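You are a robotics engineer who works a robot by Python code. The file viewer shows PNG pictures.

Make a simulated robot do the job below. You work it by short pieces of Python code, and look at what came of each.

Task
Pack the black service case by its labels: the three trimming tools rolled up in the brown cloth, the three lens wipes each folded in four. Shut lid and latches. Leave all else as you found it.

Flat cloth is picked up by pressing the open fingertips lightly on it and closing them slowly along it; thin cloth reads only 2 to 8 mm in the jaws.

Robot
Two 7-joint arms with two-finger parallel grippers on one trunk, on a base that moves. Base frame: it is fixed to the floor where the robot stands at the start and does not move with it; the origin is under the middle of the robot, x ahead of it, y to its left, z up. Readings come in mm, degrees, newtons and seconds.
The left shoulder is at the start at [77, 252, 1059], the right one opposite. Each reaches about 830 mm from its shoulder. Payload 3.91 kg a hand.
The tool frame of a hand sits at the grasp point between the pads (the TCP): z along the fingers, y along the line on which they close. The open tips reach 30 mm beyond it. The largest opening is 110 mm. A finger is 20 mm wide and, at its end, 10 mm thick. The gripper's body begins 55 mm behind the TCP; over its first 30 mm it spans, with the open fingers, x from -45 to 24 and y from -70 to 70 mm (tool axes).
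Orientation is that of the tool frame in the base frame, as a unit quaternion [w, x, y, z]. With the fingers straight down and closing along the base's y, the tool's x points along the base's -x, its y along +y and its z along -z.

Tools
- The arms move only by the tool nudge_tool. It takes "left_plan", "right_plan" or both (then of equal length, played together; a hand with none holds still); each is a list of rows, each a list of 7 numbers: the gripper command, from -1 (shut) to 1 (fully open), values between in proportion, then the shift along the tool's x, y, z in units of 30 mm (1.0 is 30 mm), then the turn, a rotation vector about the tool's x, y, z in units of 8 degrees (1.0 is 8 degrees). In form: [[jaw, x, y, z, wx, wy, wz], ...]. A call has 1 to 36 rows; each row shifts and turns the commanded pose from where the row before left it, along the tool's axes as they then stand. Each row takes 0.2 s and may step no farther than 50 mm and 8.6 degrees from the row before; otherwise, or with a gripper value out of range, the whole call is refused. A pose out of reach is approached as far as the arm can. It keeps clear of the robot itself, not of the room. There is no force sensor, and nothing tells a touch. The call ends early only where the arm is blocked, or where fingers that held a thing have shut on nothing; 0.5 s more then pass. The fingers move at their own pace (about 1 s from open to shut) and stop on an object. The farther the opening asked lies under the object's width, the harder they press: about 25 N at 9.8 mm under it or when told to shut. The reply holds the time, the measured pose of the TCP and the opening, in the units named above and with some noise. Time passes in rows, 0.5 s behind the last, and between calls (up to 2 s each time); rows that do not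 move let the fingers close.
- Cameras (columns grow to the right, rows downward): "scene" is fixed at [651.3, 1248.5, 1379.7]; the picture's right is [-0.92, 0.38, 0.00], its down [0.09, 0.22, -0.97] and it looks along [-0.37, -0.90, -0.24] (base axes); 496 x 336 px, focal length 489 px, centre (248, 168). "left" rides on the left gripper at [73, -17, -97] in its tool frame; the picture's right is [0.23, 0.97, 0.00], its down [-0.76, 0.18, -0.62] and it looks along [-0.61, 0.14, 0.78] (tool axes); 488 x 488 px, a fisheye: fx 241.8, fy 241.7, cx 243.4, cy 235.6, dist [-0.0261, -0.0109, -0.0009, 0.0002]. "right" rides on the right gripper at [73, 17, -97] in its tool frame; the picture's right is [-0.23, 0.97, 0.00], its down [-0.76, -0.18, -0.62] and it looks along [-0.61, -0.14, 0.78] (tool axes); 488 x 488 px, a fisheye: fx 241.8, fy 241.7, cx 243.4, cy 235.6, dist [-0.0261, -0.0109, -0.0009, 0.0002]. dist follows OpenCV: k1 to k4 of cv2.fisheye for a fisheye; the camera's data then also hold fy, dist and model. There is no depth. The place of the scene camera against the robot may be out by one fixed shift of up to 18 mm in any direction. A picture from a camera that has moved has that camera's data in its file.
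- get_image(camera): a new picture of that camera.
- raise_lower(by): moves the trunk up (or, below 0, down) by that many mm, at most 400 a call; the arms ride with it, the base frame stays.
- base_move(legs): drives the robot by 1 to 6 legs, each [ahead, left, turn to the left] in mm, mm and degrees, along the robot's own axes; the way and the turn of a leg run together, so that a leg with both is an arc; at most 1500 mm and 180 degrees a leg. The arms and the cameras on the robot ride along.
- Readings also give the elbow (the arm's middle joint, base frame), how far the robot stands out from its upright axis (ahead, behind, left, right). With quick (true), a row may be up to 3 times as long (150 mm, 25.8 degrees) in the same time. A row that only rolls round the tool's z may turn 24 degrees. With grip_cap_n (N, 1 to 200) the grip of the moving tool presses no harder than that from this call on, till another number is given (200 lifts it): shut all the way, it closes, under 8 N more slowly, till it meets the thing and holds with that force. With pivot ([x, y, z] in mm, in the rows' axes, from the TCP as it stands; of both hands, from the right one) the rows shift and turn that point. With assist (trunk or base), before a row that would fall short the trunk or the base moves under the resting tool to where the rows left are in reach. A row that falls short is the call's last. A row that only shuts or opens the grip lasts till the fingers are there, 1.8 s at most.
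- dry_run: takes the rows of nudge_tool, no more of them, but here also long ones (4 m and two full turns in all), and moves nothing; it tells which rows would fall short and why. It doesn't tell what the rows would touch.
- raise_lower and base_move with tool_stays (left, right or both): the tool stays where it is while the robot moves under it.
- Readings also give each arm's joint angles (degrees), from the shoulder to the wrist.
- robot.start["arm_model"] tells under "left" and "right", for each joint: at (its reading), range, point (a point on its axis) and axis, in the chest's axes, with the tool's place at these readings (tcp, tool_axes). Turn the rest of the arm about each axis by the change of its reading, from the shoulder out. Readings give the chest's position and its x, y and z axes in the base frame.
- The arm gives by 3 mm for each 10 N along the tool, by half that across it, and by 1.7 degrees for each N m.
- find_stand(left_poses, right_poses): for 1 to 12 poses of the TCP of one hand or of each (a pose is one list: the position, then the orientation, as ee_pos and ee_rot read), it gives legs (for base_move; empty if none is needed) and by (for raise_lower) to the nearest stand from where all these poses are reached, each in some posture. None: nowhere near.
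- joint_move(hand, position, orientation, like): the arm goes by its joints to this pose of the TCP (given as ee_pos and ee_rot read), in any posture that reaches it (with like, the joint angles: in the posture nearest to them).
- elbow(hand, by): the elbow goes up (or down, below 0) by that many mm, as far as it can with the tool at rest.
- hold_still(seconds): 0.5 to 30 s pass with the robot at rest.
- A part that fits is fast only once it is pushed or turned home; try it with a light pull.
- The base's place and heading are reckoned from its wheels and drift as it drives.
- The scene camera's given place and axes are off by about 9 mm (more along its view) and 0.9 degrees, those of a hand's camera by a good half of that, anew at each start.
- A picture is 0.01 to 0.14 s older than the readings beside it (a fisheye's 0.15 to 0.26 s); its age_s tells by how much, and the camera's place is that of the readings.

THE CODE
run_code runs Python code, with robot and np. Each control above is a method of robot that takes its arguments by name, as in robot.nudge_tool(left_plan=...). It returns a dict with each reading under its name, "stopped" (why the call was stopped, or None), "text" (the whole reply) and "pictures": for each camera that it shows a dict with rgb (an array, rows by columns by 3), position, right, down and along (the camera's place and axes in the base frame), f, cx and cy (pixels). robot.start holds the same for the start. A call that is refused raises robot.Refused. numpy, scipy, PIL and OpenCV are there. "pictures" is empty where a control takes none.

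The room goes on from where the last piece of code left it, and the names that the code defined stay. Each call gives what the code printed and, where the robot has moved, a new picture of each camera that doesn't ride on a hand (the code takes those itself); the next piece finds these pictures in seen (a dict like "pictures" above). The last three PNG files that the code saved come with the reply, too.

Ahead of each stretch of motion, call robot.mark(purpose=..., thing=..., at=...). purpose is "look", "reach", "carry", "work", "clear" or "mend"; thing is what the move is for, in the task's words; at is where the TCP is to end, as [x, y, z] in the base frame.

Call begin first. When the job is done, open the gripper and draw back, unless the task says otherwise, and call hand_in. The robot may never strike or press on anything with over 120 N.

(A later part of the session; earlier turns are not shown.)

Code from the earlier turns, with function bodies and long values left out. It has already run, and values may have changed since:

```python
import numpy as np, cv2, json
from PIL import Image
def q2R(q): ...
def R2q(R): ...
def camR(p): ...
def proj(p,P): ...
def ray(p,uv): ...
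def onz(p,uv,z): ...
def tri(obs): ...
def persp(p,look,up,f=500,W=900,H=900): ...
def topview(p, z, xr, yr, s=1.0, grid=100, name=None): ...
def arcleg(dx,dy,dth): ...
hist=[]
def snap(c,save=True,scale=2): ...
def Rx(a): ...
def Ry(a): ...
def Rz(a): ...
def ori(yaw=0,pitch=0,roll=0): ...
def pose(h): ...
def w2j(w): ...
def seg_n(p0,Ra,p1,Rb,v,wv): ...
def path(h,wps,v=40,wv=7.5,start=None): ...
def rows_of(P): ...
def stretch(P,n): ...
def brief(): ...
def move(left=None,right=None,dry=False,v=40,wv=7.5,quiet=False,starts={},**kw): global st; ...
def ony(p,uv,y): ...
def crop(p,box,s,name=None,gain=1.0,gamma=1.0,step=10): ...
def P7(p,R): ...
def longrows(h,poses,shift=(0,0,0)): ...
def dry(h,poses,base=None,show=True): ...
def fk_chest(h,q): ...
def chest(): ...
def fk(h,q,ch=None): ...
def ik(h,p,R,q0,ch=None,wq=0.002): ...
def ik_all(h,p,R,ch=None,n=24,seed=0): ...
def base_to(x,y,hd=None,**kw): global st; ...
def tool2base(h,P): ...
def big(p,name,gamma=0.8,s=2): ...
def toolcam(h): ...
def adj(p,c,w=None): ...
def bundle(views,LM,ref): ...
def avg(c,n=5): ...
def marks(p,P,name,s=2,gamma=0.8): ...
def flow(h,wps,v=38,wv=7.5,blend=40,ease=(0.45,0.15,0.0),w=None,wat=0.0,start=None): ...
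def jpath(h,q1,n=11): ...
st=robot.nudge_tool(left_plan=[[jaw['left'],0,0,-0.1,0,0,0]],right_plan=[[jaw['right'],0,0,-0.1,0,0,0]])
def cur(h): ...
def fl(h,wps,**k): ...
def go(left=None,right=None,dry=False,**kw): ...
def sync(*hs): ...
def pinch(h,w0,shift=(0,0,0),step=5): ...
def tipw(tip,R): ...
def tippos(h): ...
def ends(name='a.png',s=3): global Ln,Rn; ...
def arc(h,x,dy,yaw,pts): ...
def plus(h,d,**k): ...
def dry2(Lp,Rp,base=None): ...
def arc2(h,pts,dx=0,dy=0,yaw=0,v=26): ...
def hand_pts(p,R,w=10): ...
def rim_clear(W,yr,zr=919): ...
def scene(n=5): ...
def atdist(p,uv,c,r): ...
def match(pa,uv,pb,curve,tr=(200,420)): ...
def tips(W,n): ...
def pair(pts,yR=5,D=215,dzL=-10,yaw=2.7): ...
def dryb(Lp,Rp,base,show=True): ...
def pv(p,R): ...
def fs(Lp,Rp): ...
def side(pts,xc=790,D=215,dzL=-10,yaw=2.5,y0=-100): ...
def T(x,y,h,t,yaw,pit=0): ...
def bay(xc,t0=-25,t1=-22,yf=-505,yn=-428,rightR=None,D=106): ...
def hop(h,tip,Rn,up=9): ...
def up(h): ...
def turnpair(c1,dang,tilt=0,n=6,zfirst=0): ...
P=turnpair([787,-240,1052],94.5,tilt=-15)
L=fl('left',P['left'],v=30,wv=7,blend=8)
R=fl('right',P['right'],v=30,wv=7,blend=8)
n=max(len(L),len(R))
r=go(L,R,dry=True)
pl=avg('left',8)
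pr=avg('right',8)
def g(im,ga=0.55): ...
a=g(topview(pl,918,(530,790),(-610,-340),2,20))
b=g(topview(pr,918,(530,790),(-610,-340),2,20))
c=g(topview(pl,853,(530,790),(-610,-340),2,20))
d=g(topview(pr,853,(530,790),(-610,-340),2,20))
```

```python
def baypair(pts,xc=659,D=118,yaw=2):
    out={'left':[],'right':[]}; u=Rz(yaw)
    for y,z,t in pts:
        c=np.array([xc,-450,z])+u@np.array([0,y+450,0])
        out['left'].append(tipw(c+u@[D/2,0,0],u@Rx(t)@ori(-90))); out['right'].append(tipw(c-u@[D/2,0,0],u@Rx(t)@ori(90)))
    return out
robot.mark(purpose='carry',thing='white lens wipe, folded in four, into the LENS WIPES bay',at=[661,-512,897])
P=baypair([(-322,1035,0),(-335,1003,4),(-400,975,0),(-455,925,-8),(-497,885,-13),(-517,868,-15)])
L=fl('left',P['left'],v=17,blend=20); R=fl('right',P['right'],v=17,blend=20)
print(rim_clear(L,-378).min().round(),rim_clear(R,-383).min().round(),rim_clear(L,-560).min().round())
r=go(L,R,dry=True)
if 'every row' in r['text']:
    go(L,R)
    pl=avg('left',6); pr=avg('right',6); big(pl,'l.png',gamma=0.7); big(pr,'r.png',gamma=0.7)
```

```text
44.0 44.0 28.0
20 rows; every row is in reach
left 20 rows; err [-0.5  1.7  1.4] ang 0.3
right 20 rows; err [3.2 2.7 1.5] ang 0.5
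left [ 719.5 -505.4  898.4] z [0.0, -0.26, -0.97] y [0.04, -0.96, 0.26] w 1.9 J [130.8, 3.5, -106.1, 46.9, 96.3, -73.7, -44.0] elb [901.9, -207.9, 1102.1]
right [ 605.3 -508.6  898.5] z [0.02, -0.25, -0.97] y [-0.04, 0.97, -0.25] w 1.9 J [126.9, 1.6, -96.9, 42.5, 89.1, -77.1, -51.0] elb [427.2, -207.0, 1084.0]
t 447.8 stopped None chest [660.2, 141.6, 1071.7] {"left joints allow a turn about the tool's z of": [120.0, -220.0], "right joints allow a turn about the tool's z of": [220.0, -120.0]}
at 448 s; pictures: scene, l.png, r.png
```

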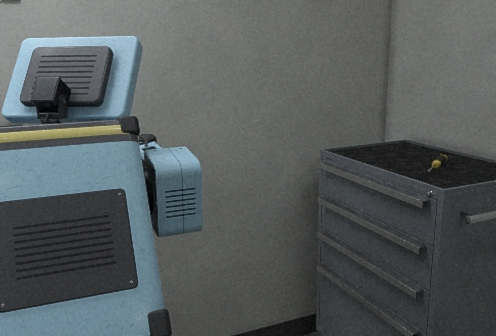

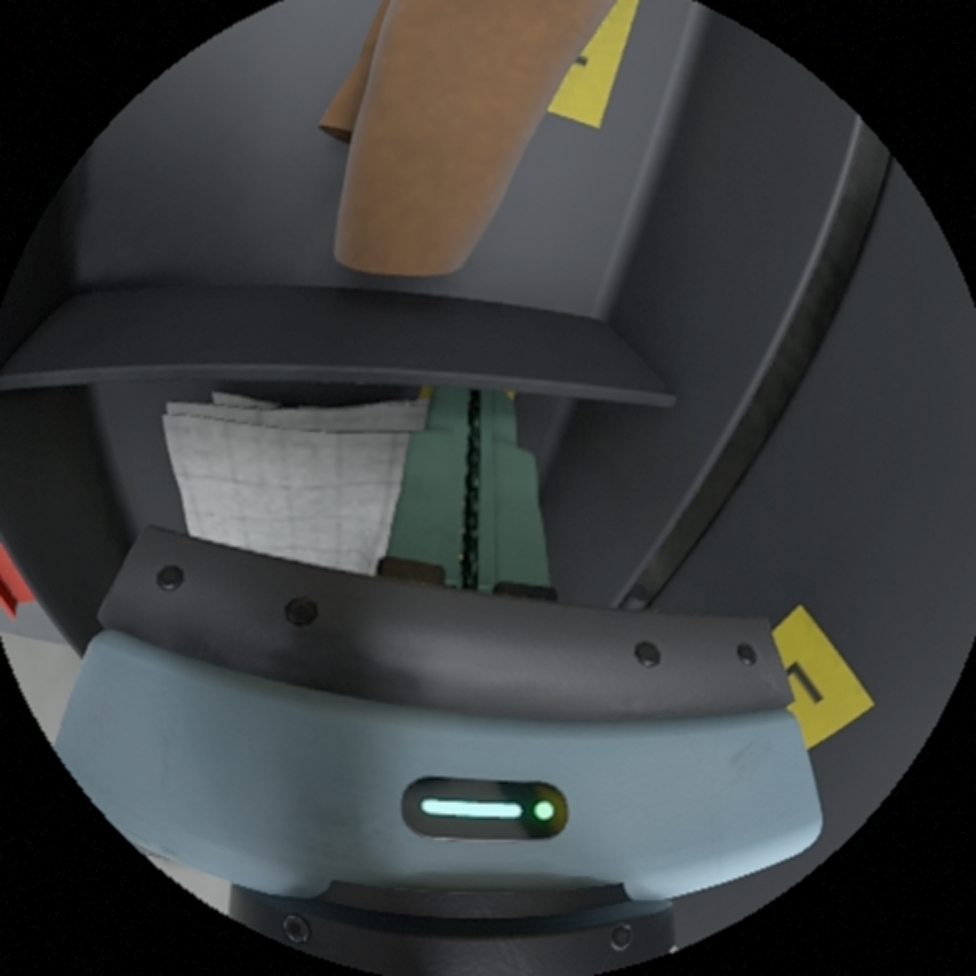

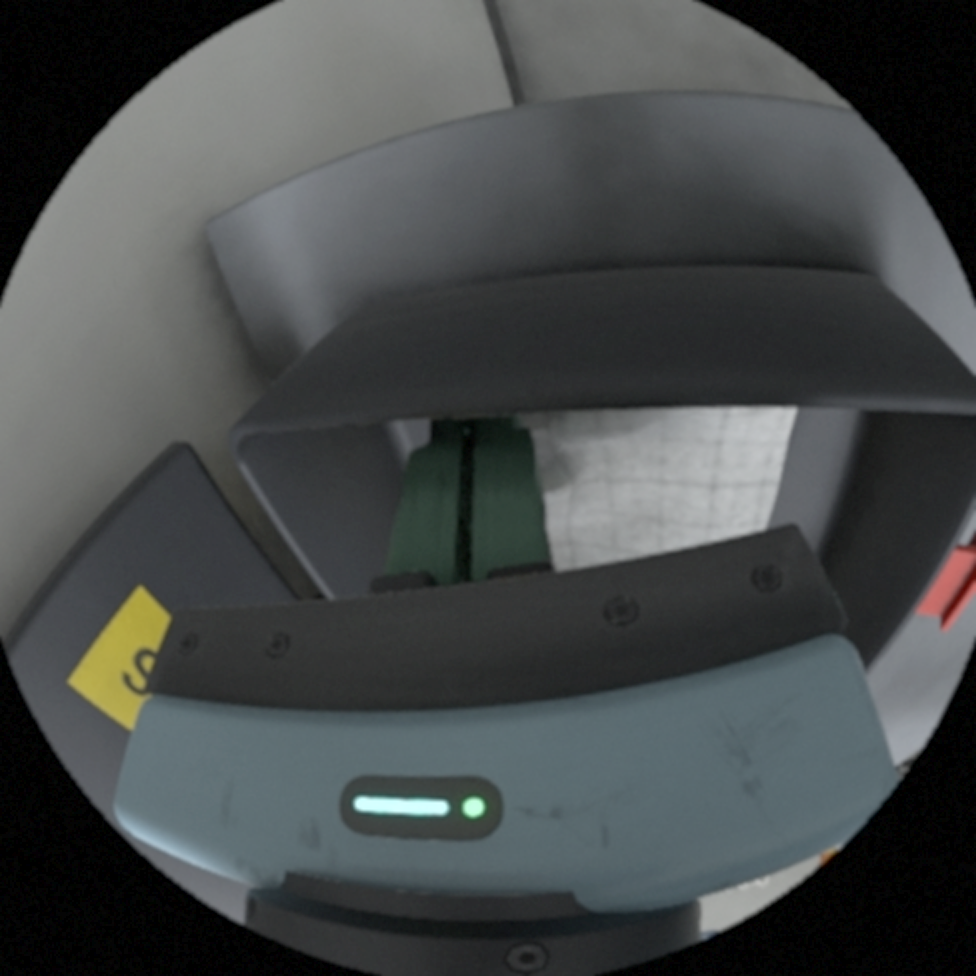

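```python
brief()
```

```text
left [ 719.5 -505.4  898.4] z [0.0, -0.26, -0.97] y [0.04, -0.96, 0.26] w 1.9 J [130.8, 3.5, -106.1, 46.9, 96.3, -73.7, -44.0] elb [901.9, -207.9, 1102.1]
right [ 605.3 -508.6  898.5] z [0.02, -0.25, -0.97] y [-0.04, 0.97, -0.25] w 1.9 J [126.9, 1.6, -96.9, 42.5, 89.1, -77.1, -51.0] elb [427.2, -207.0, 1084.0]
t 447.8 stopped None chest [660.2, 141.6, 1071.7] {"left joints allow a turn about the tool's z of": [120.0, -220.0], "right joints allow a turn about the tool's z of": [220.0, -120.0]}
at 448 s; pictures: none, as the robot has not moved
```

```python
pl=avg('left',4); pr=avg('right',4)
big(pl,'l.png'); big(pr,'r.png')
W=baypair([(-524,864,-15),(-533,862,-15)])
for h in W:
    ww=fl(h,W[h],v=8,blend=5)
    print(h,rim_clear(ww,-560).round(0), cur(h)[0]+30*cur(h)[1][:,2])
```

```text
left [22. 15. 12. 12. 12.] [ 720.3 -514.9  868. ]
right [18. 11.  8.  7.  7.] [ 602.4 -519.   868. ]
at 448 s; pictures: l.png, r.png
```

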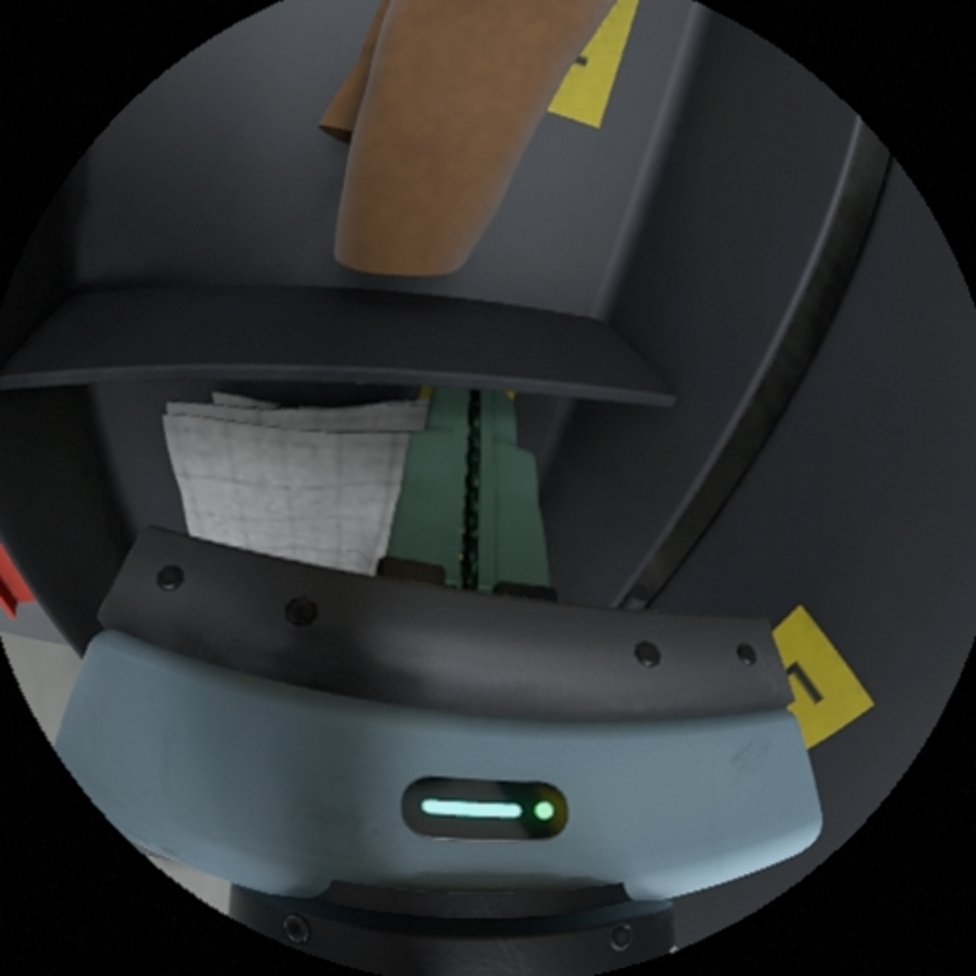

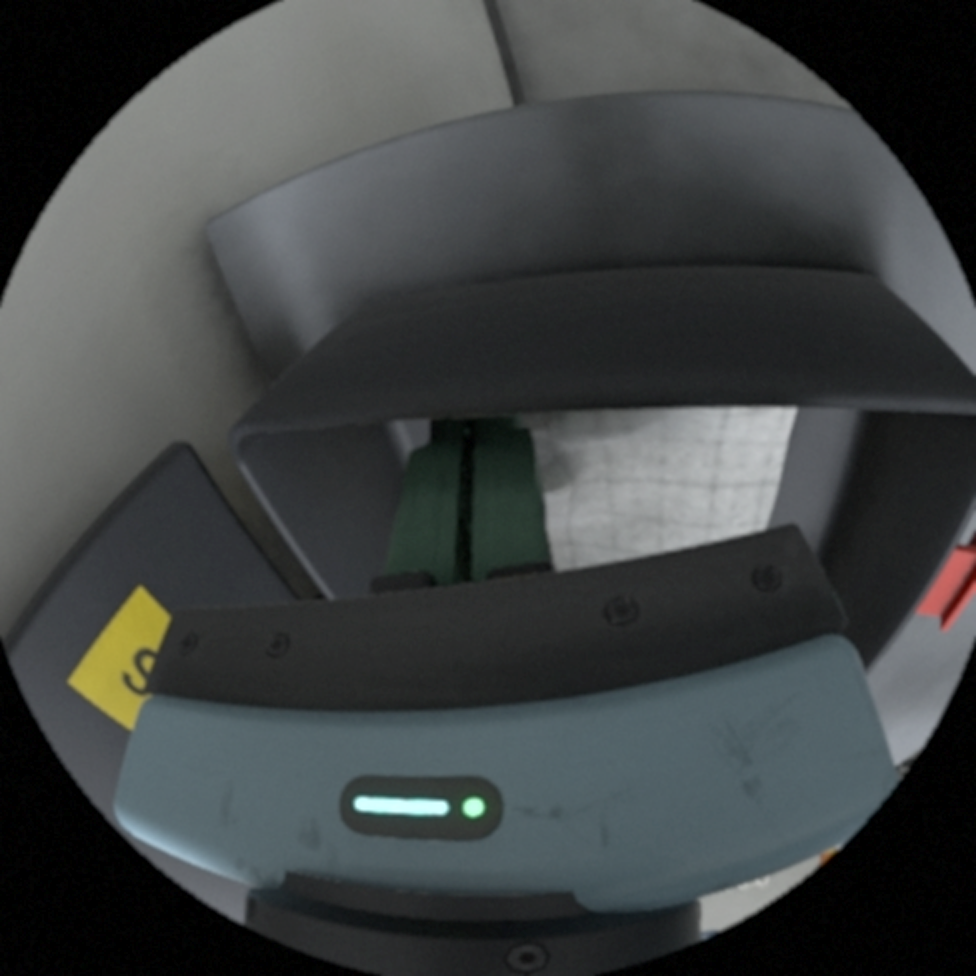

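```python
robot.mark(purpose='carry',thing='white lens wipe',at=[660,-510,892])
W=baypair([(-519,863,-15)])
go([dict(p=W['left'][0][0],R=W['left'][0][1],n=1),dict(w=14,n=2)],[dict(p=W['right'][0][0],R=W['right'][0][1],n=1),dict(w=14,n=2)],quiet=True)
robot.mark(purpose='clear',thing='white lens wipe',at=[660,-470,1040])
W=baypair([(-530,866,-15),(-527,890,-15),(-500,960,-15),(-480,1010,-15)])
L=fl('left',W['left'],v=16,blend=8); R=fl('right',W['right'],v=16,blend=8)
print(rim_clear(R,-562).round(0))
go(L,R)
pl=avg('left',4); pr=avg('right',4)
big(pl,'l.png'); big(pr,'r.png')
```

```text
left 3 rows; err [1.4 1.  1.4] ang 0.3
right 3 rows; err [0.6 1.9 1.5] ang 0.3
[ 13.  15.  20.  28.  37.  49.  63.  77.  91. 106. 113. 115. 115.]
left 13 rows; err [0.6 1.8 1.6] ang 0.3
right 13 rows; err [1.1 1.8 1.1] ang 0.4
left [ 719.3 -468.4 1040.6] z [0.01, -0.26, -0.97] y [0.04, -0.96, 0.26] w 14.1 J [144.4, 6.5, -101.1, 53.5, 101.3, -86.2, -41.6] elb [918.9, -189.1, 1178.0]
right [ 601.9 -472.5 1040.1] z [0.01, -0.26, -0.96] y [-0.03, 0.96, -0.26] w 14.1 J [140.0, 5.4, -91.8, 50.8, 93.2, -89.8, -46.7] elb [405.0, -192.9, 1159.0]
t 451.5 stopped None chest [660.2, 141.0, 1069.6] {"left joints allow a turn about the tool's z of": [130.0, -220.0], "right joints allow a turn about the tool's z of": [220.0, -120.0]}
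at 452 s; pictures: scene, l.png, r.png
```

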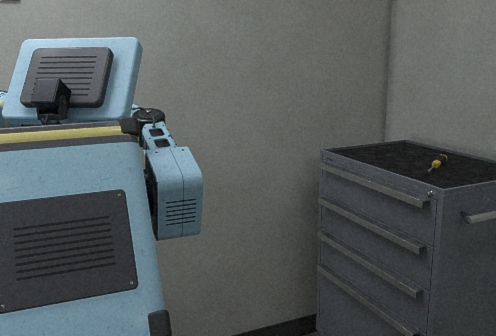

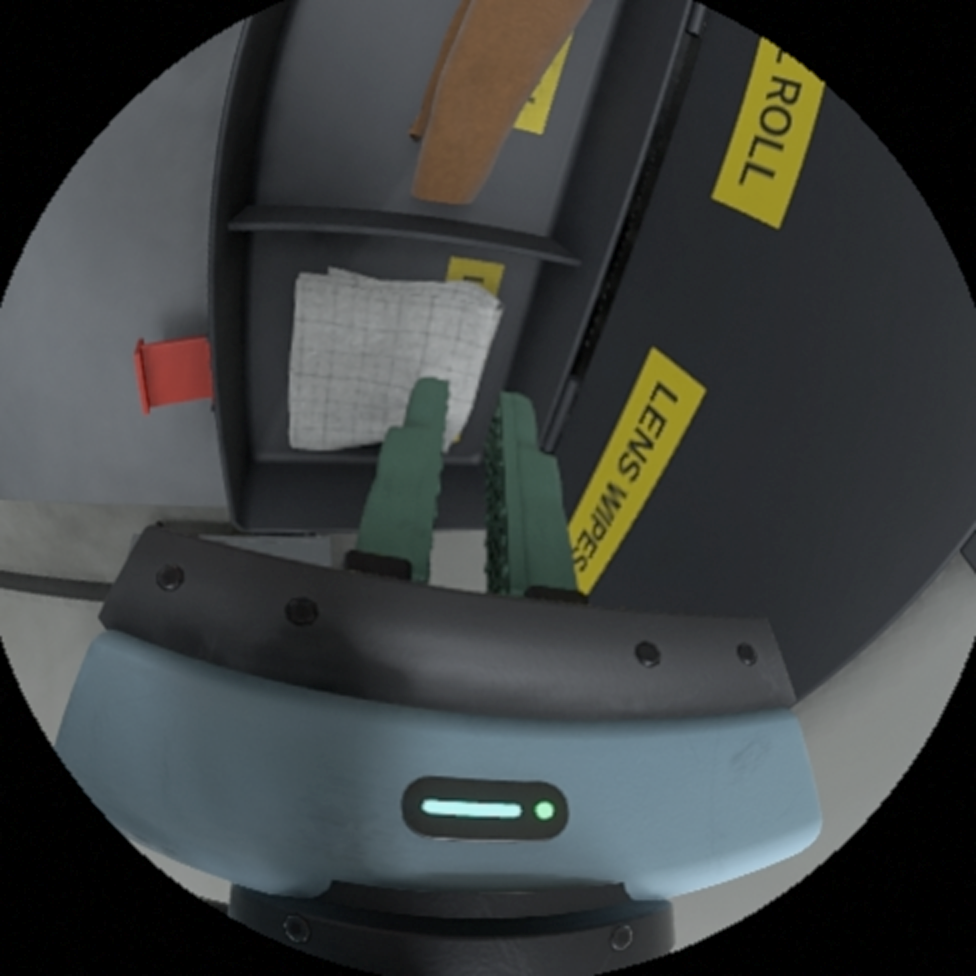

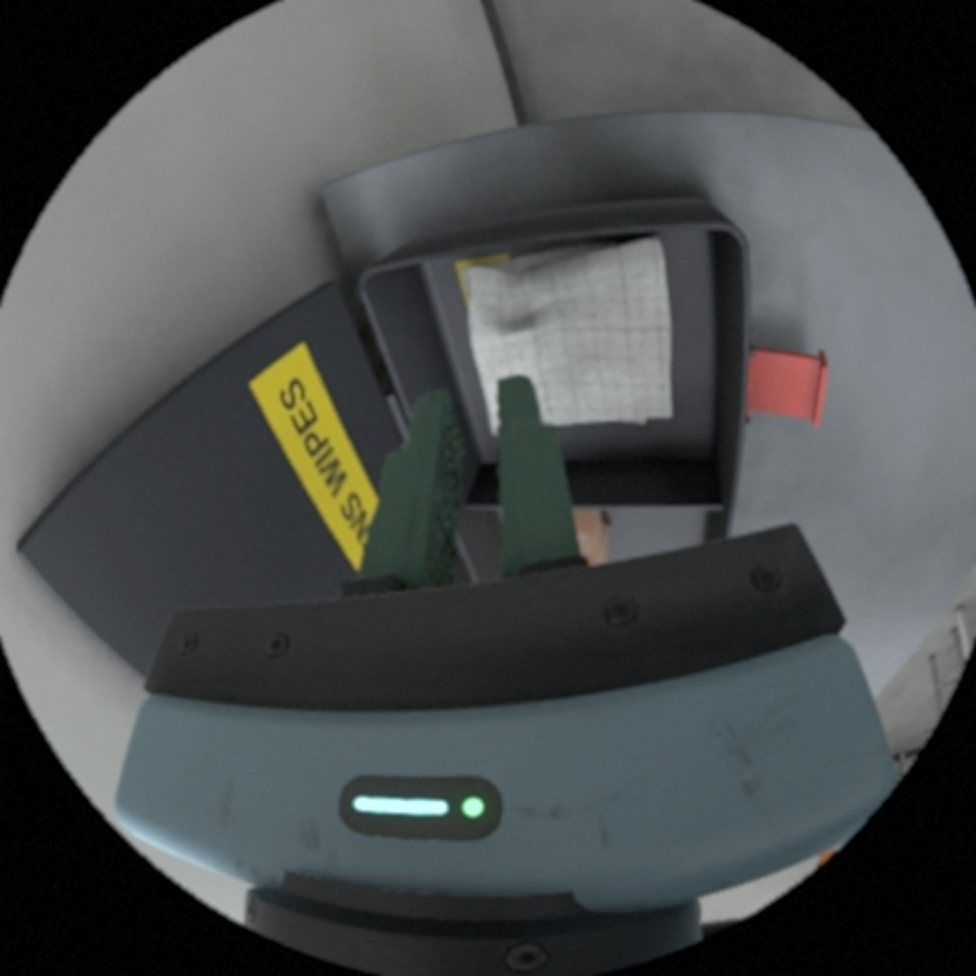

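```python
a=topview(pl,860,(560,760),(-580,-370),3,20); b=topview(pr,860,(560,760),(-580,-370),3,20)
Image.fromarray(np.hstack([a,b])).save('a.png')
print(len(hist))
for i,(c,p) in enumerate(hist):
    uv=proj(p,np.array([[1280,-400,850],[1130,-500,850]]))
    d=np.array([[1280,-400,850],[1130,-500,850]])-p['position']
    ok=[(np.hypot(u[0]-243,u[1]-236)<235 and u[1]<270 and np.dot(dd,p['along'])>0) for u,dd in zip(uv,d)]
    if any(ok): print(i,c,np.round(p['position']),ok,np.linalg.norm(d,axis=1).round(0))
```

```text
212
1 right [ 776.  148. 1229.] [np.True_, np.False_] [835. 830.]
2 left [1212.  -42. 1138.] [np.True_, np.True_] [464. 547.]
3 right [ 817.  -42. 1158.] [np.True_, np.True_] [661. 634.]
4 left [1212.  -42. 1138.] [np.True_, np.True_] [464. 547.]
5 right [ 817.  -42. 1158.] [np.True_, np.True_] [661. 634.]
6 left [1252. -272. 1137.] [np.True_, np.True_] [315. 386.]
7 right [ 858. -272. 1158.] [np.False_, np.True_] [538. 470.]
8 left [1389. -489. 1042.] [np.True_, np.False_] [238. 323.]
9 left [1389. -493.  975.] [np.True_, np.False_] [190. 288.]
10 left [1388. -493.  975.] [np.True_, np.False_] [190. 287.]
11 left [1388. -493.  975.] [np.True_, np.False_] [190. 287.]
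12 left [1201. -260.  977.] [np.False_, np.True_] [205. 280.]
15 left [1199. -231.  976.] [np.False_, np.True_] [225. 304.]
17 left [1200. -244.  987.] [np.False_, np.True_] [223. 299.]
18 left [1244. -315. 1030.] [np.True_, np.True_] [202. 283.]
19 right [ 911. -243. 1117.] [np.False_, np.True_] [482. 431.]
20 left [1245. -312.  996.] [np.True_, np.True_] [174. 264.]
22 left [1244. -310.  975.] [np.True_, np.False_] [158. 254.]
24 left [1245. -298.  975.] [np.True_, np.False_] [165. 264.]
26 left [1244. -203. 1003.] [np.True_, np.True_] [252. 353.]
27 right [ 962. -203. 1002.] [np.False_, np.True_] [404. 374.]
28 left [1245. -160.  969.] [np.True_, np.True_] [270. 379.]
29 right [ 963. -159.  968.] [np.False_, np.True_] [415. 397.]
30 left [1202. -232. 1036.] [np.False_, np.True_] [263. 334.]
36 left [1242. -364. 1006.] [np.True_, np.False_] [165. 236.]
38 left [1198. -240. 1021.] [np.False_, np.True_] [248. 319.]
40 left [1188. -240.  979.] [np.False_, np.True_] [225. 295.]
42 left [1189. -177. 1046.] [np.False_, np.True_] [310. 382.]
46 left [1261. -248.  974.] [np.True_, np.False_] [197. 310.]
48 left [1263. -222.  975.] [np.True_, np.False_] [218. 332.]
52 left [1263. -152. 1081.] [np.True_, np.True_] [340. 439.]
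53 right [ 946. -150. 1082.] [np.False_, np.True_] [477. 458.]
54 left [1263. -180.  917.] [np.True_, np.True_] [231. 353.]
55 right [ 946. -180.  915.] [np.False_, np.True_] [405. 375.]
56 left [1339. -207.  985.] [np.True_, np.True_] [243. 385.]
57 right [ 868. -198.  986.] [np.False_, np.True_] [478. 422.]
58 left [1263. -277. 1004.] [np.True_, np.False_] [198. 302.]
60 left [1265. -275.  976.] [np.True_, np.False_] [178. 291.]
66 left [1026. -342. 1097.] [np.False_, np.True_] [358. 311.]
68 left [1026. -342. 1097.] [np.False_, np.True_] [358. 311.]
70 left [ 860. -421. 1009.] [np.False_, np.True_] [450. 323.]
72 left [ 858. -419.  984.] [np.False_, np.True_] [444. 314.]
74 left [ 858. -400.  982.] [np.False_, np.True_] [442. 318.]
76 left [ 858. -380.  984.] [np.False_, np.True_] [444. 327.]
77 left [ 897. -331. 1072.] [np.False_, np.True_] [448. 364.]
102 right [ 767.   -4. 1007.] [np.True_, np.False_] [667. 634.]
104 right [ 767.   -5. 1032.] [np.True_, np.False_] [673. 640.]
106 right [ 767.   -5. 1096.] [np.True_, np.True_] [693. 661.]
108 right [ 770.  -18. 1226.] [np.True_, np.True_] [740. 709.]
110 right [ 770.  -18. 1226.] [np.True_, np.True_] [740. 709.]
124 right [ 505. -145.  977.] [np.True_, np.True_] [826. 730.]
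126 right [ 505. -145.  977.] [np.True_, np.True_] [826. 730.]
128 right [ 564. -248. 1065.] [np.True_, np.False_] [763. 655.]
130 right [ 564. -248. 1065.] [np.True_, np.False_] [763. 655.]
141 right [ 672. -128. 1329.] [np.False_, np.True_] [821. 760.]
143 right [ 672. -128. 1329.] [np.False_, np.True_] [821. 760.]
144 right [ 672. -128. 1329.] [np.False_, np.True_] [821. 760.]
167 right [ 788.   50. 1038.] [np.True_, np.True_] [693. 674.]
169 right [ 788.   50. 1038.] [np.True_, np.True_] [692. 674.]
170 right [797.  -8. 983.] [np.False_, np.True_] [636. 609.]
172 right [ 709.   70. 1069.] [np.True_, np.False_] [771. 741.]
183 right [ 800.   35. 1012.] [np.True_, np.True_] [668. 649.]
184 right [716.  27. 932.] [np.False_, np.True_] [712. 675.]
at 452 s; pictures: a.png
```

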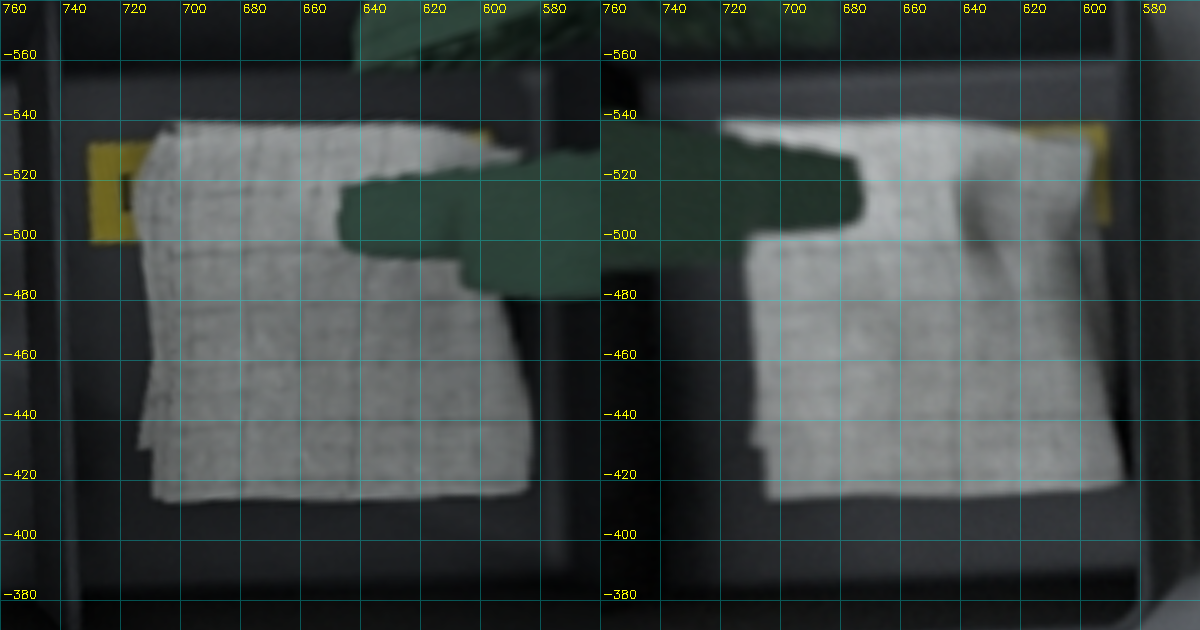

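```python
ims=[topview(hist[i][1],856,(1000,1440),(-620,-260),1.5,40) for i in (6,52,18,2)]
im=np.vstack([np.hstack(ims[:2]),np.hstack(ims[2:])]); Image.fromarray((255*(im/255.)**0.7).astype(np.uint8)).save('a.png')
big(hist[6][1],'b.png'); big(hist[56][1],'c.png')
```

```text
at 452 s; pictures: a.png, b.png, c.png
```

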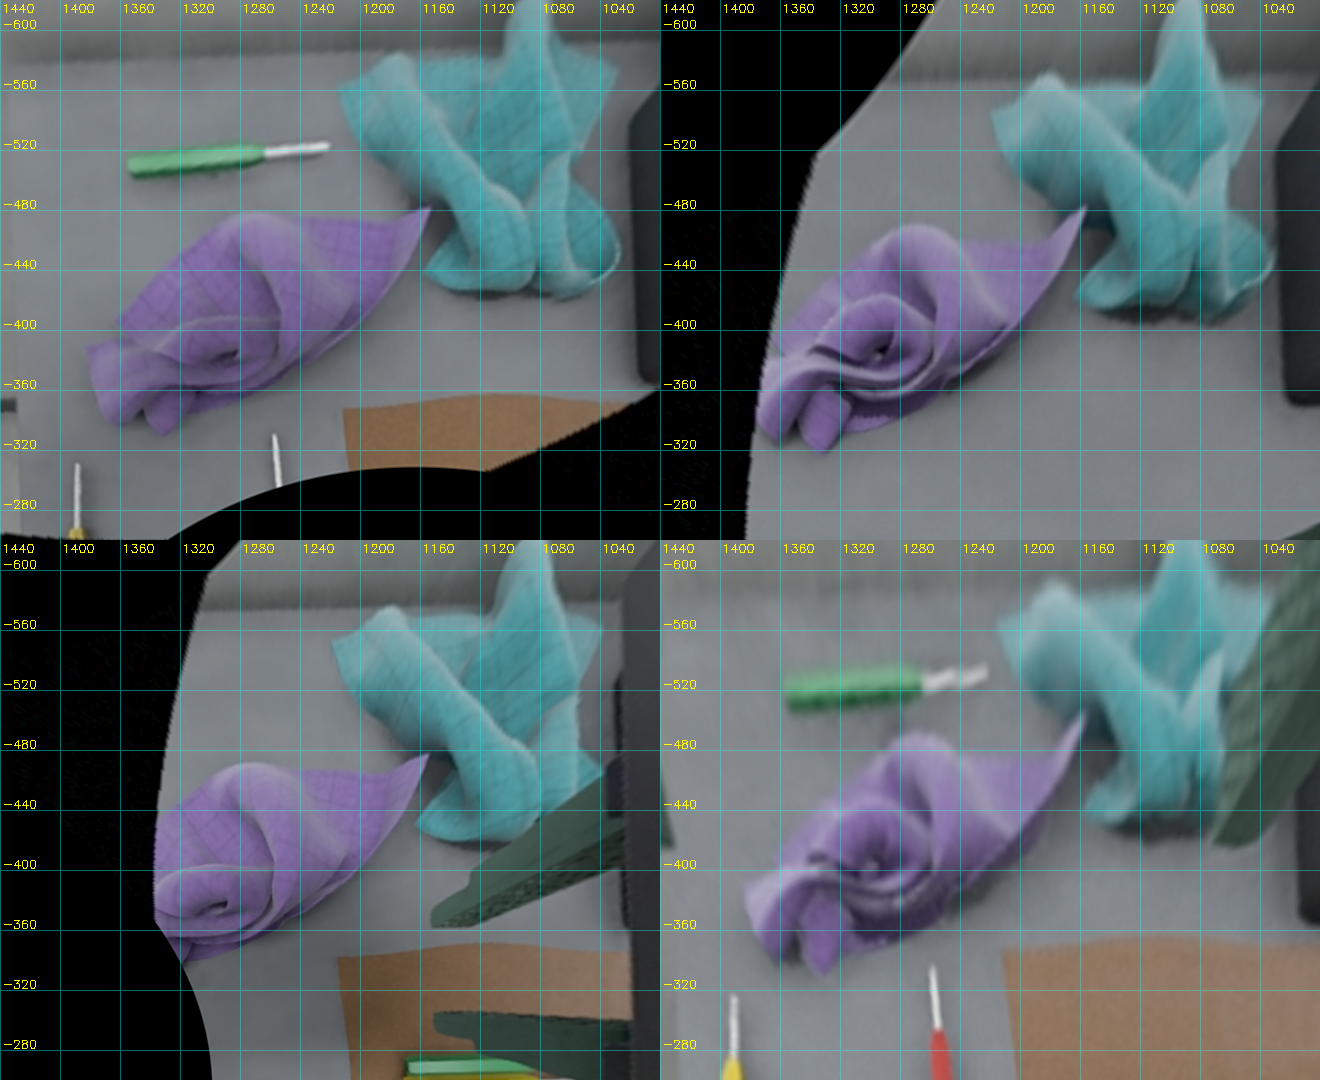

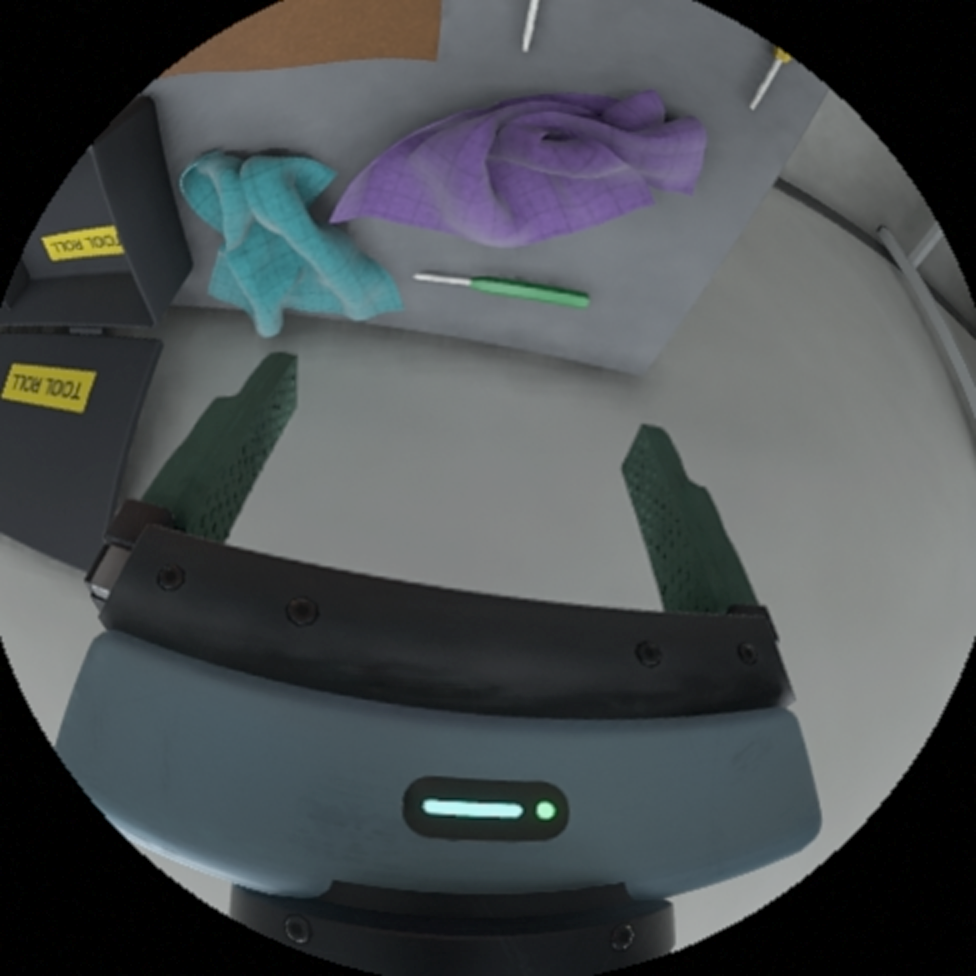

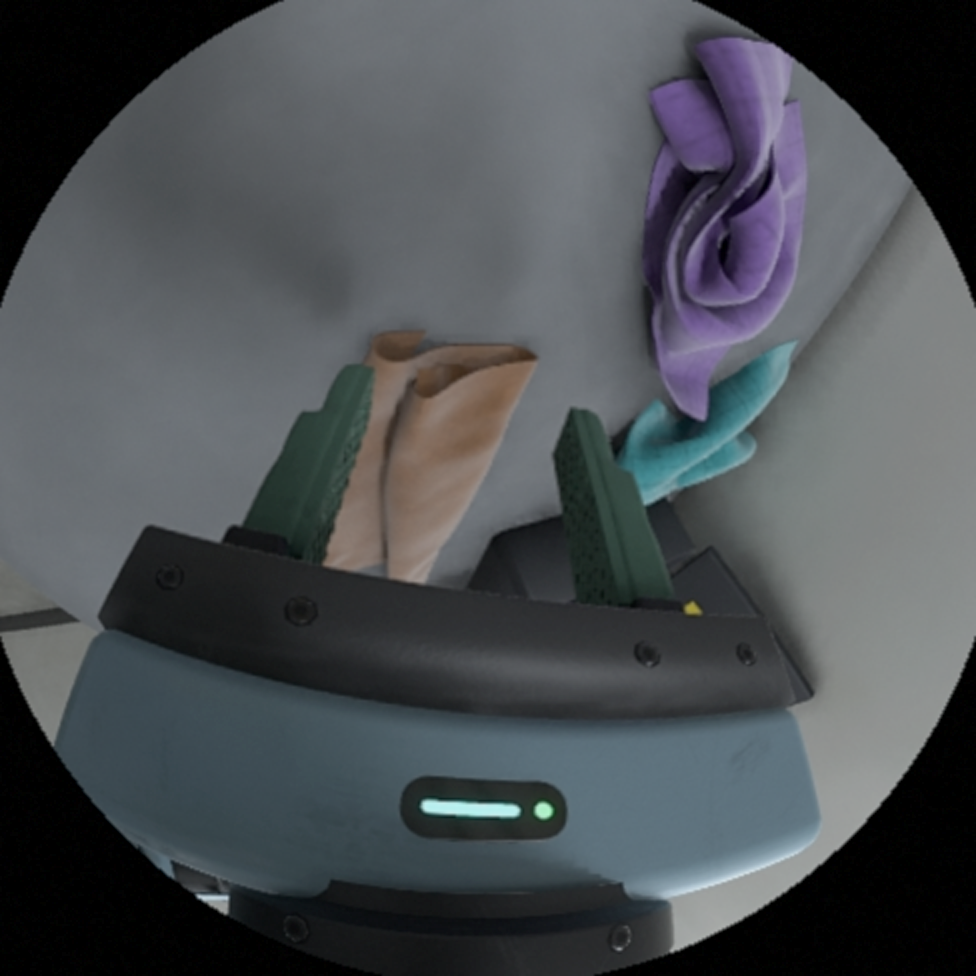

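```python
A=T(1187,-457,0,-8,123); B=T(1350,-418,0,-8,-146)
for by in (215,235,255,275):
    dryb([T(1340,-420,120,-8,-120),B,T(1350,-420,300,-10,-90),T(1350,-120,10,-30,-90)],[T(1200,-450,120,-8,110),A,T(1150,-420,300,-10,90),T(1150,-120,10,-30,90)],(1262,by,-90))
```

```text
(1262, 215, -90) left hand would fall short: row 4 (row 4: joint 4 at its end (1 is at the shoulder); short by 54.0 mm and 2.0 degrees | right hand would fall short: row 4 (row 4: joint 4 at its end (1 is at the shoulder); short by 67.0 mm and 3.0 degrees
(1262, 235, -90) left hand would fall short: row 4 (row 4: joint 4 at its end (1 is at the shoulder); short by 33.0 mm and 2.0 degrees | right hand would fall short: row 4 (row 4: joint 4 at its end (1 is at the shoulder); short by 47.0 mm and 2.0 degrees
(1262, 255, -90) left hand would fall short: row 3, 4 (row 3: the arm is stretched; short by 40.0 mm and 8.0 degrees | right hand would fall short: row 3, 4 (row 3: the arm is stretched; short by 44.0 mm and 5.0 degrees
(1262, 275, -90) left hand would fall short: row 3 (row 3: the arm is stretched; short by 86.0 mm and 16.0 degrees | right hand would fall short: row 1, 2, 3 (row 1: the arm is stretched; short by 21.0 mm and 7.0 degrees
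at 452 s; pictures: scene
```

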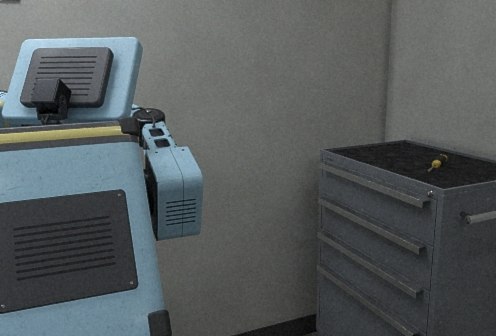

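```python
robot.mark(purpose='reach',thing='purple lens wipe',at=[1262,-435,1040])
base_to(1262,235,-90); sync()
pl=avg('left',5); pr=avg('right',5)
big(pl,'l.png'); big(pr,'r.png')
a=topview(pl,856,(1020,1440),(-620,-260),1.6,40); b=topview(pr,856,(1020,1440),(-620,-260),1.6,40)
Image.fromarray(g(np.hstack([a,b]))).save('a.png')
```

```text
t: 457.2
left_ee_pos: [1328.4, -430.6, 1039.8]
left_ee_rot: [0.131, 0.991, 0.02, 0.001]
left_width: 14.1
left_joint angles: [144.4, 6.6, -101.1, 53.5, 101.3, -86.1, -41.6]
left_elbow: [1527.0, -150.0, 1178.0]
right_ee_pos: [1211.1, -434.6, 1039.8]
right_ee_rot: [0.001, -0.016, 0.991, -0.132]
right_width: 14.1
right_joint angles: [140.0, 5.4, -91.9, 50.7, 93.2, -89.8, -46.7]
right_elbow: [1013.0, -155.0, 1159.0]
trunk travel left (down, up): [-321.0, 193.0]
robot x, y, heading: [1271.1, 241.3, -90.1]
stands out: [720.0, 310.0, 340.0, 330.0]
chest position: [1268.5, 179.2, 1069.6]
chest axes: [[-0.004, -0.8437, -0.5369], [1.0, -0.0044, -0.0005], [-0.0019, -0.5369, 0.8437]]
at 457 s; pictures: scene, l.png, r.png, a.png
```

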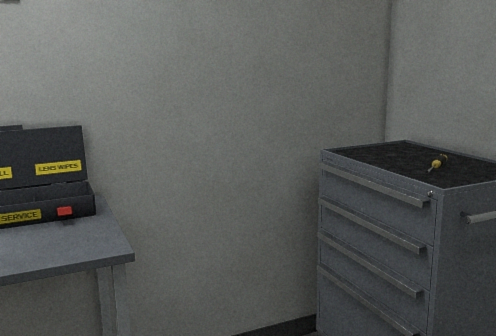

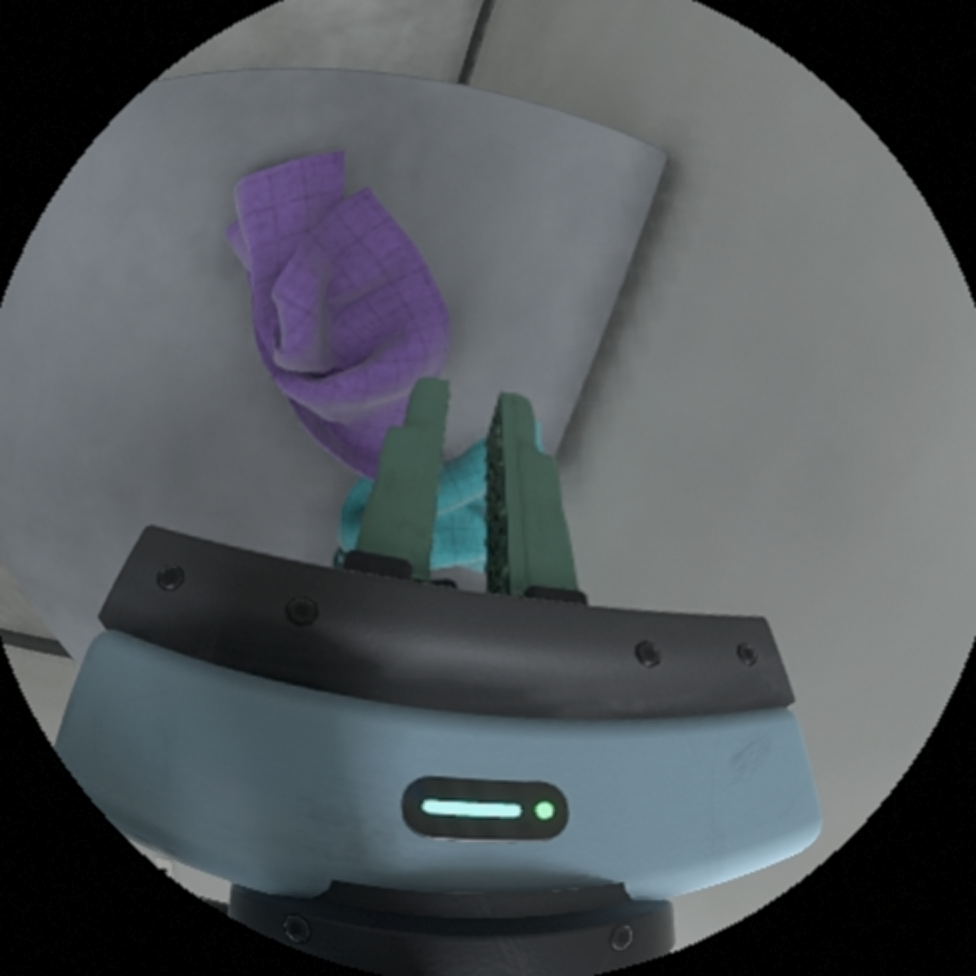

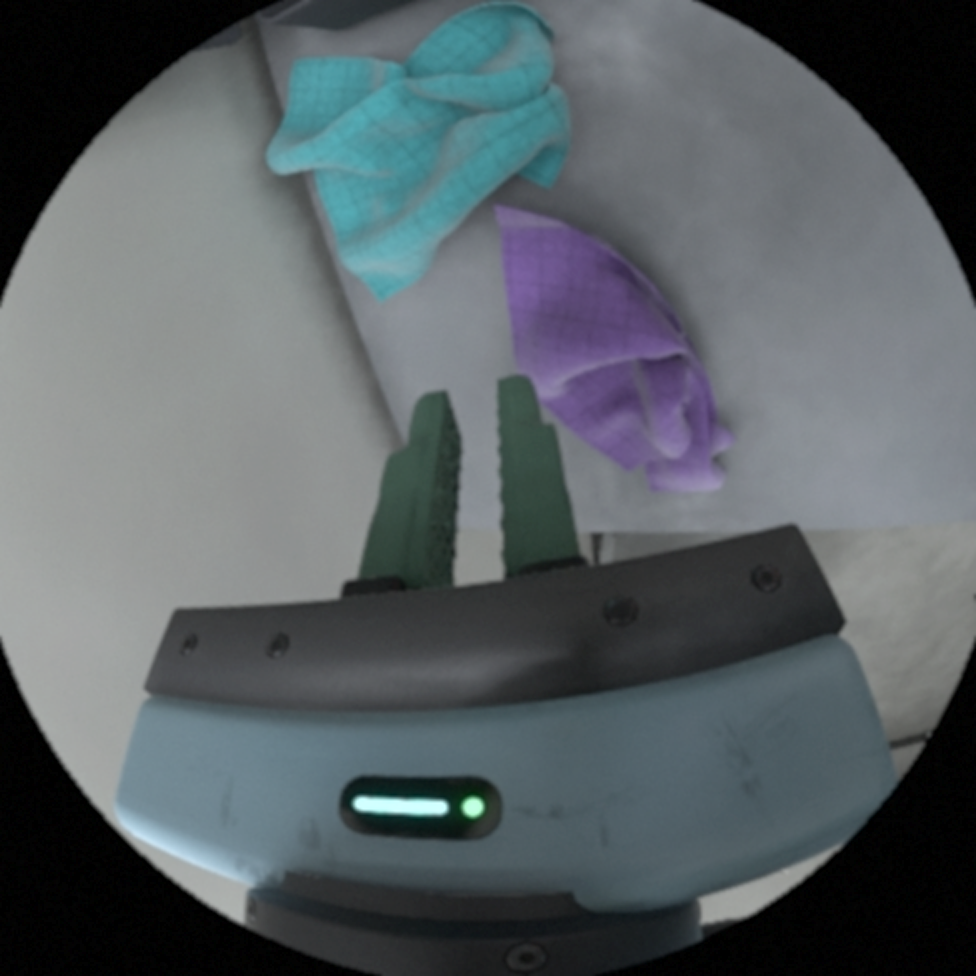

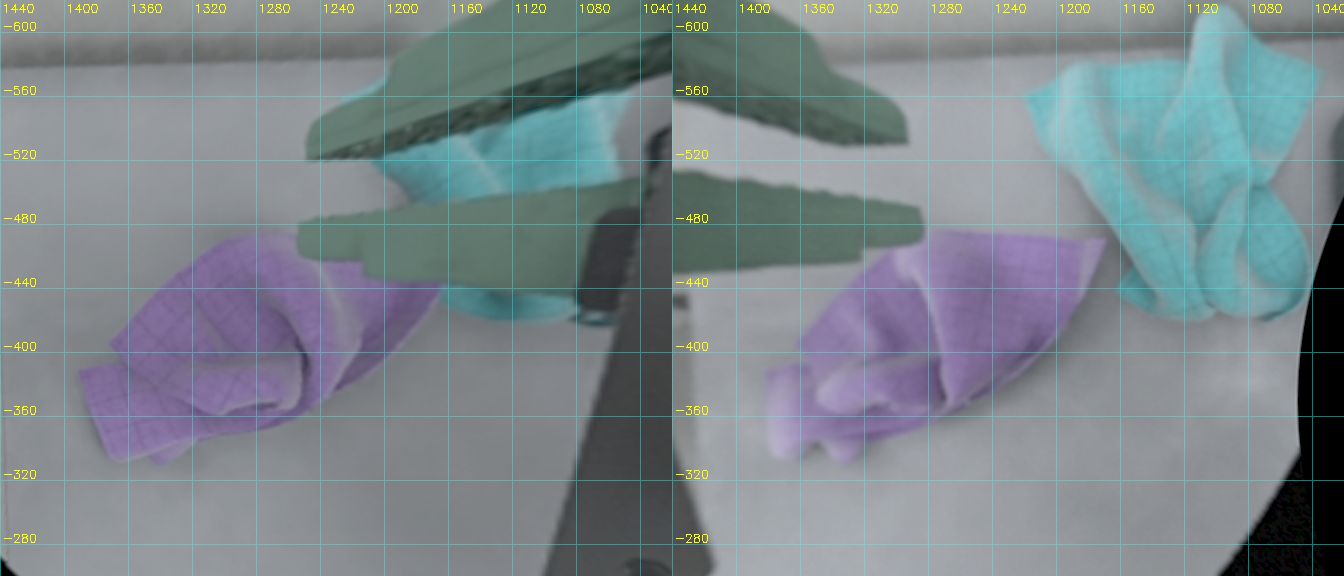

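```python
def enh(im,lo=2,hi=98):
    x=im.astype(float); a,b=np.percentile(x,lo),np.percentile(x,hi); return np.clip((x-a)/(b-a)*255,0,255).astype(np.uint8)
a=crop(pl,(100,60,240,250),5,gain=1.0); b=crop(pr,(235,80,375,270),5)
Image.fromarray(np.hstack([enh(a),enh(b)])).save('a.png')
a=crop(hist[6][1],(155,35,365,135),6); Image.fromarray(enh(a)).save('b.png')
print('B',tri([(pl,(185,93.5)),(pr,(314.5,235))])); print('C',tri([(pl,(172,75.5)),(pr,(325.5,245))]))
print('A',tri([(hist[6][1],(165.5,110.5)),(pr,(247.5,102.5))]))
```

```text
B (array([1370.4, -406.4,  846.5]), [1.7, 1.7])
C (array([1390.1, -388.2,  846.2]), [0.9, 0.9])
A (array([1165.5, -461.3,  884. ]), [1.1, 1.1])
at 457 s; pictures: a.png, b.png
```

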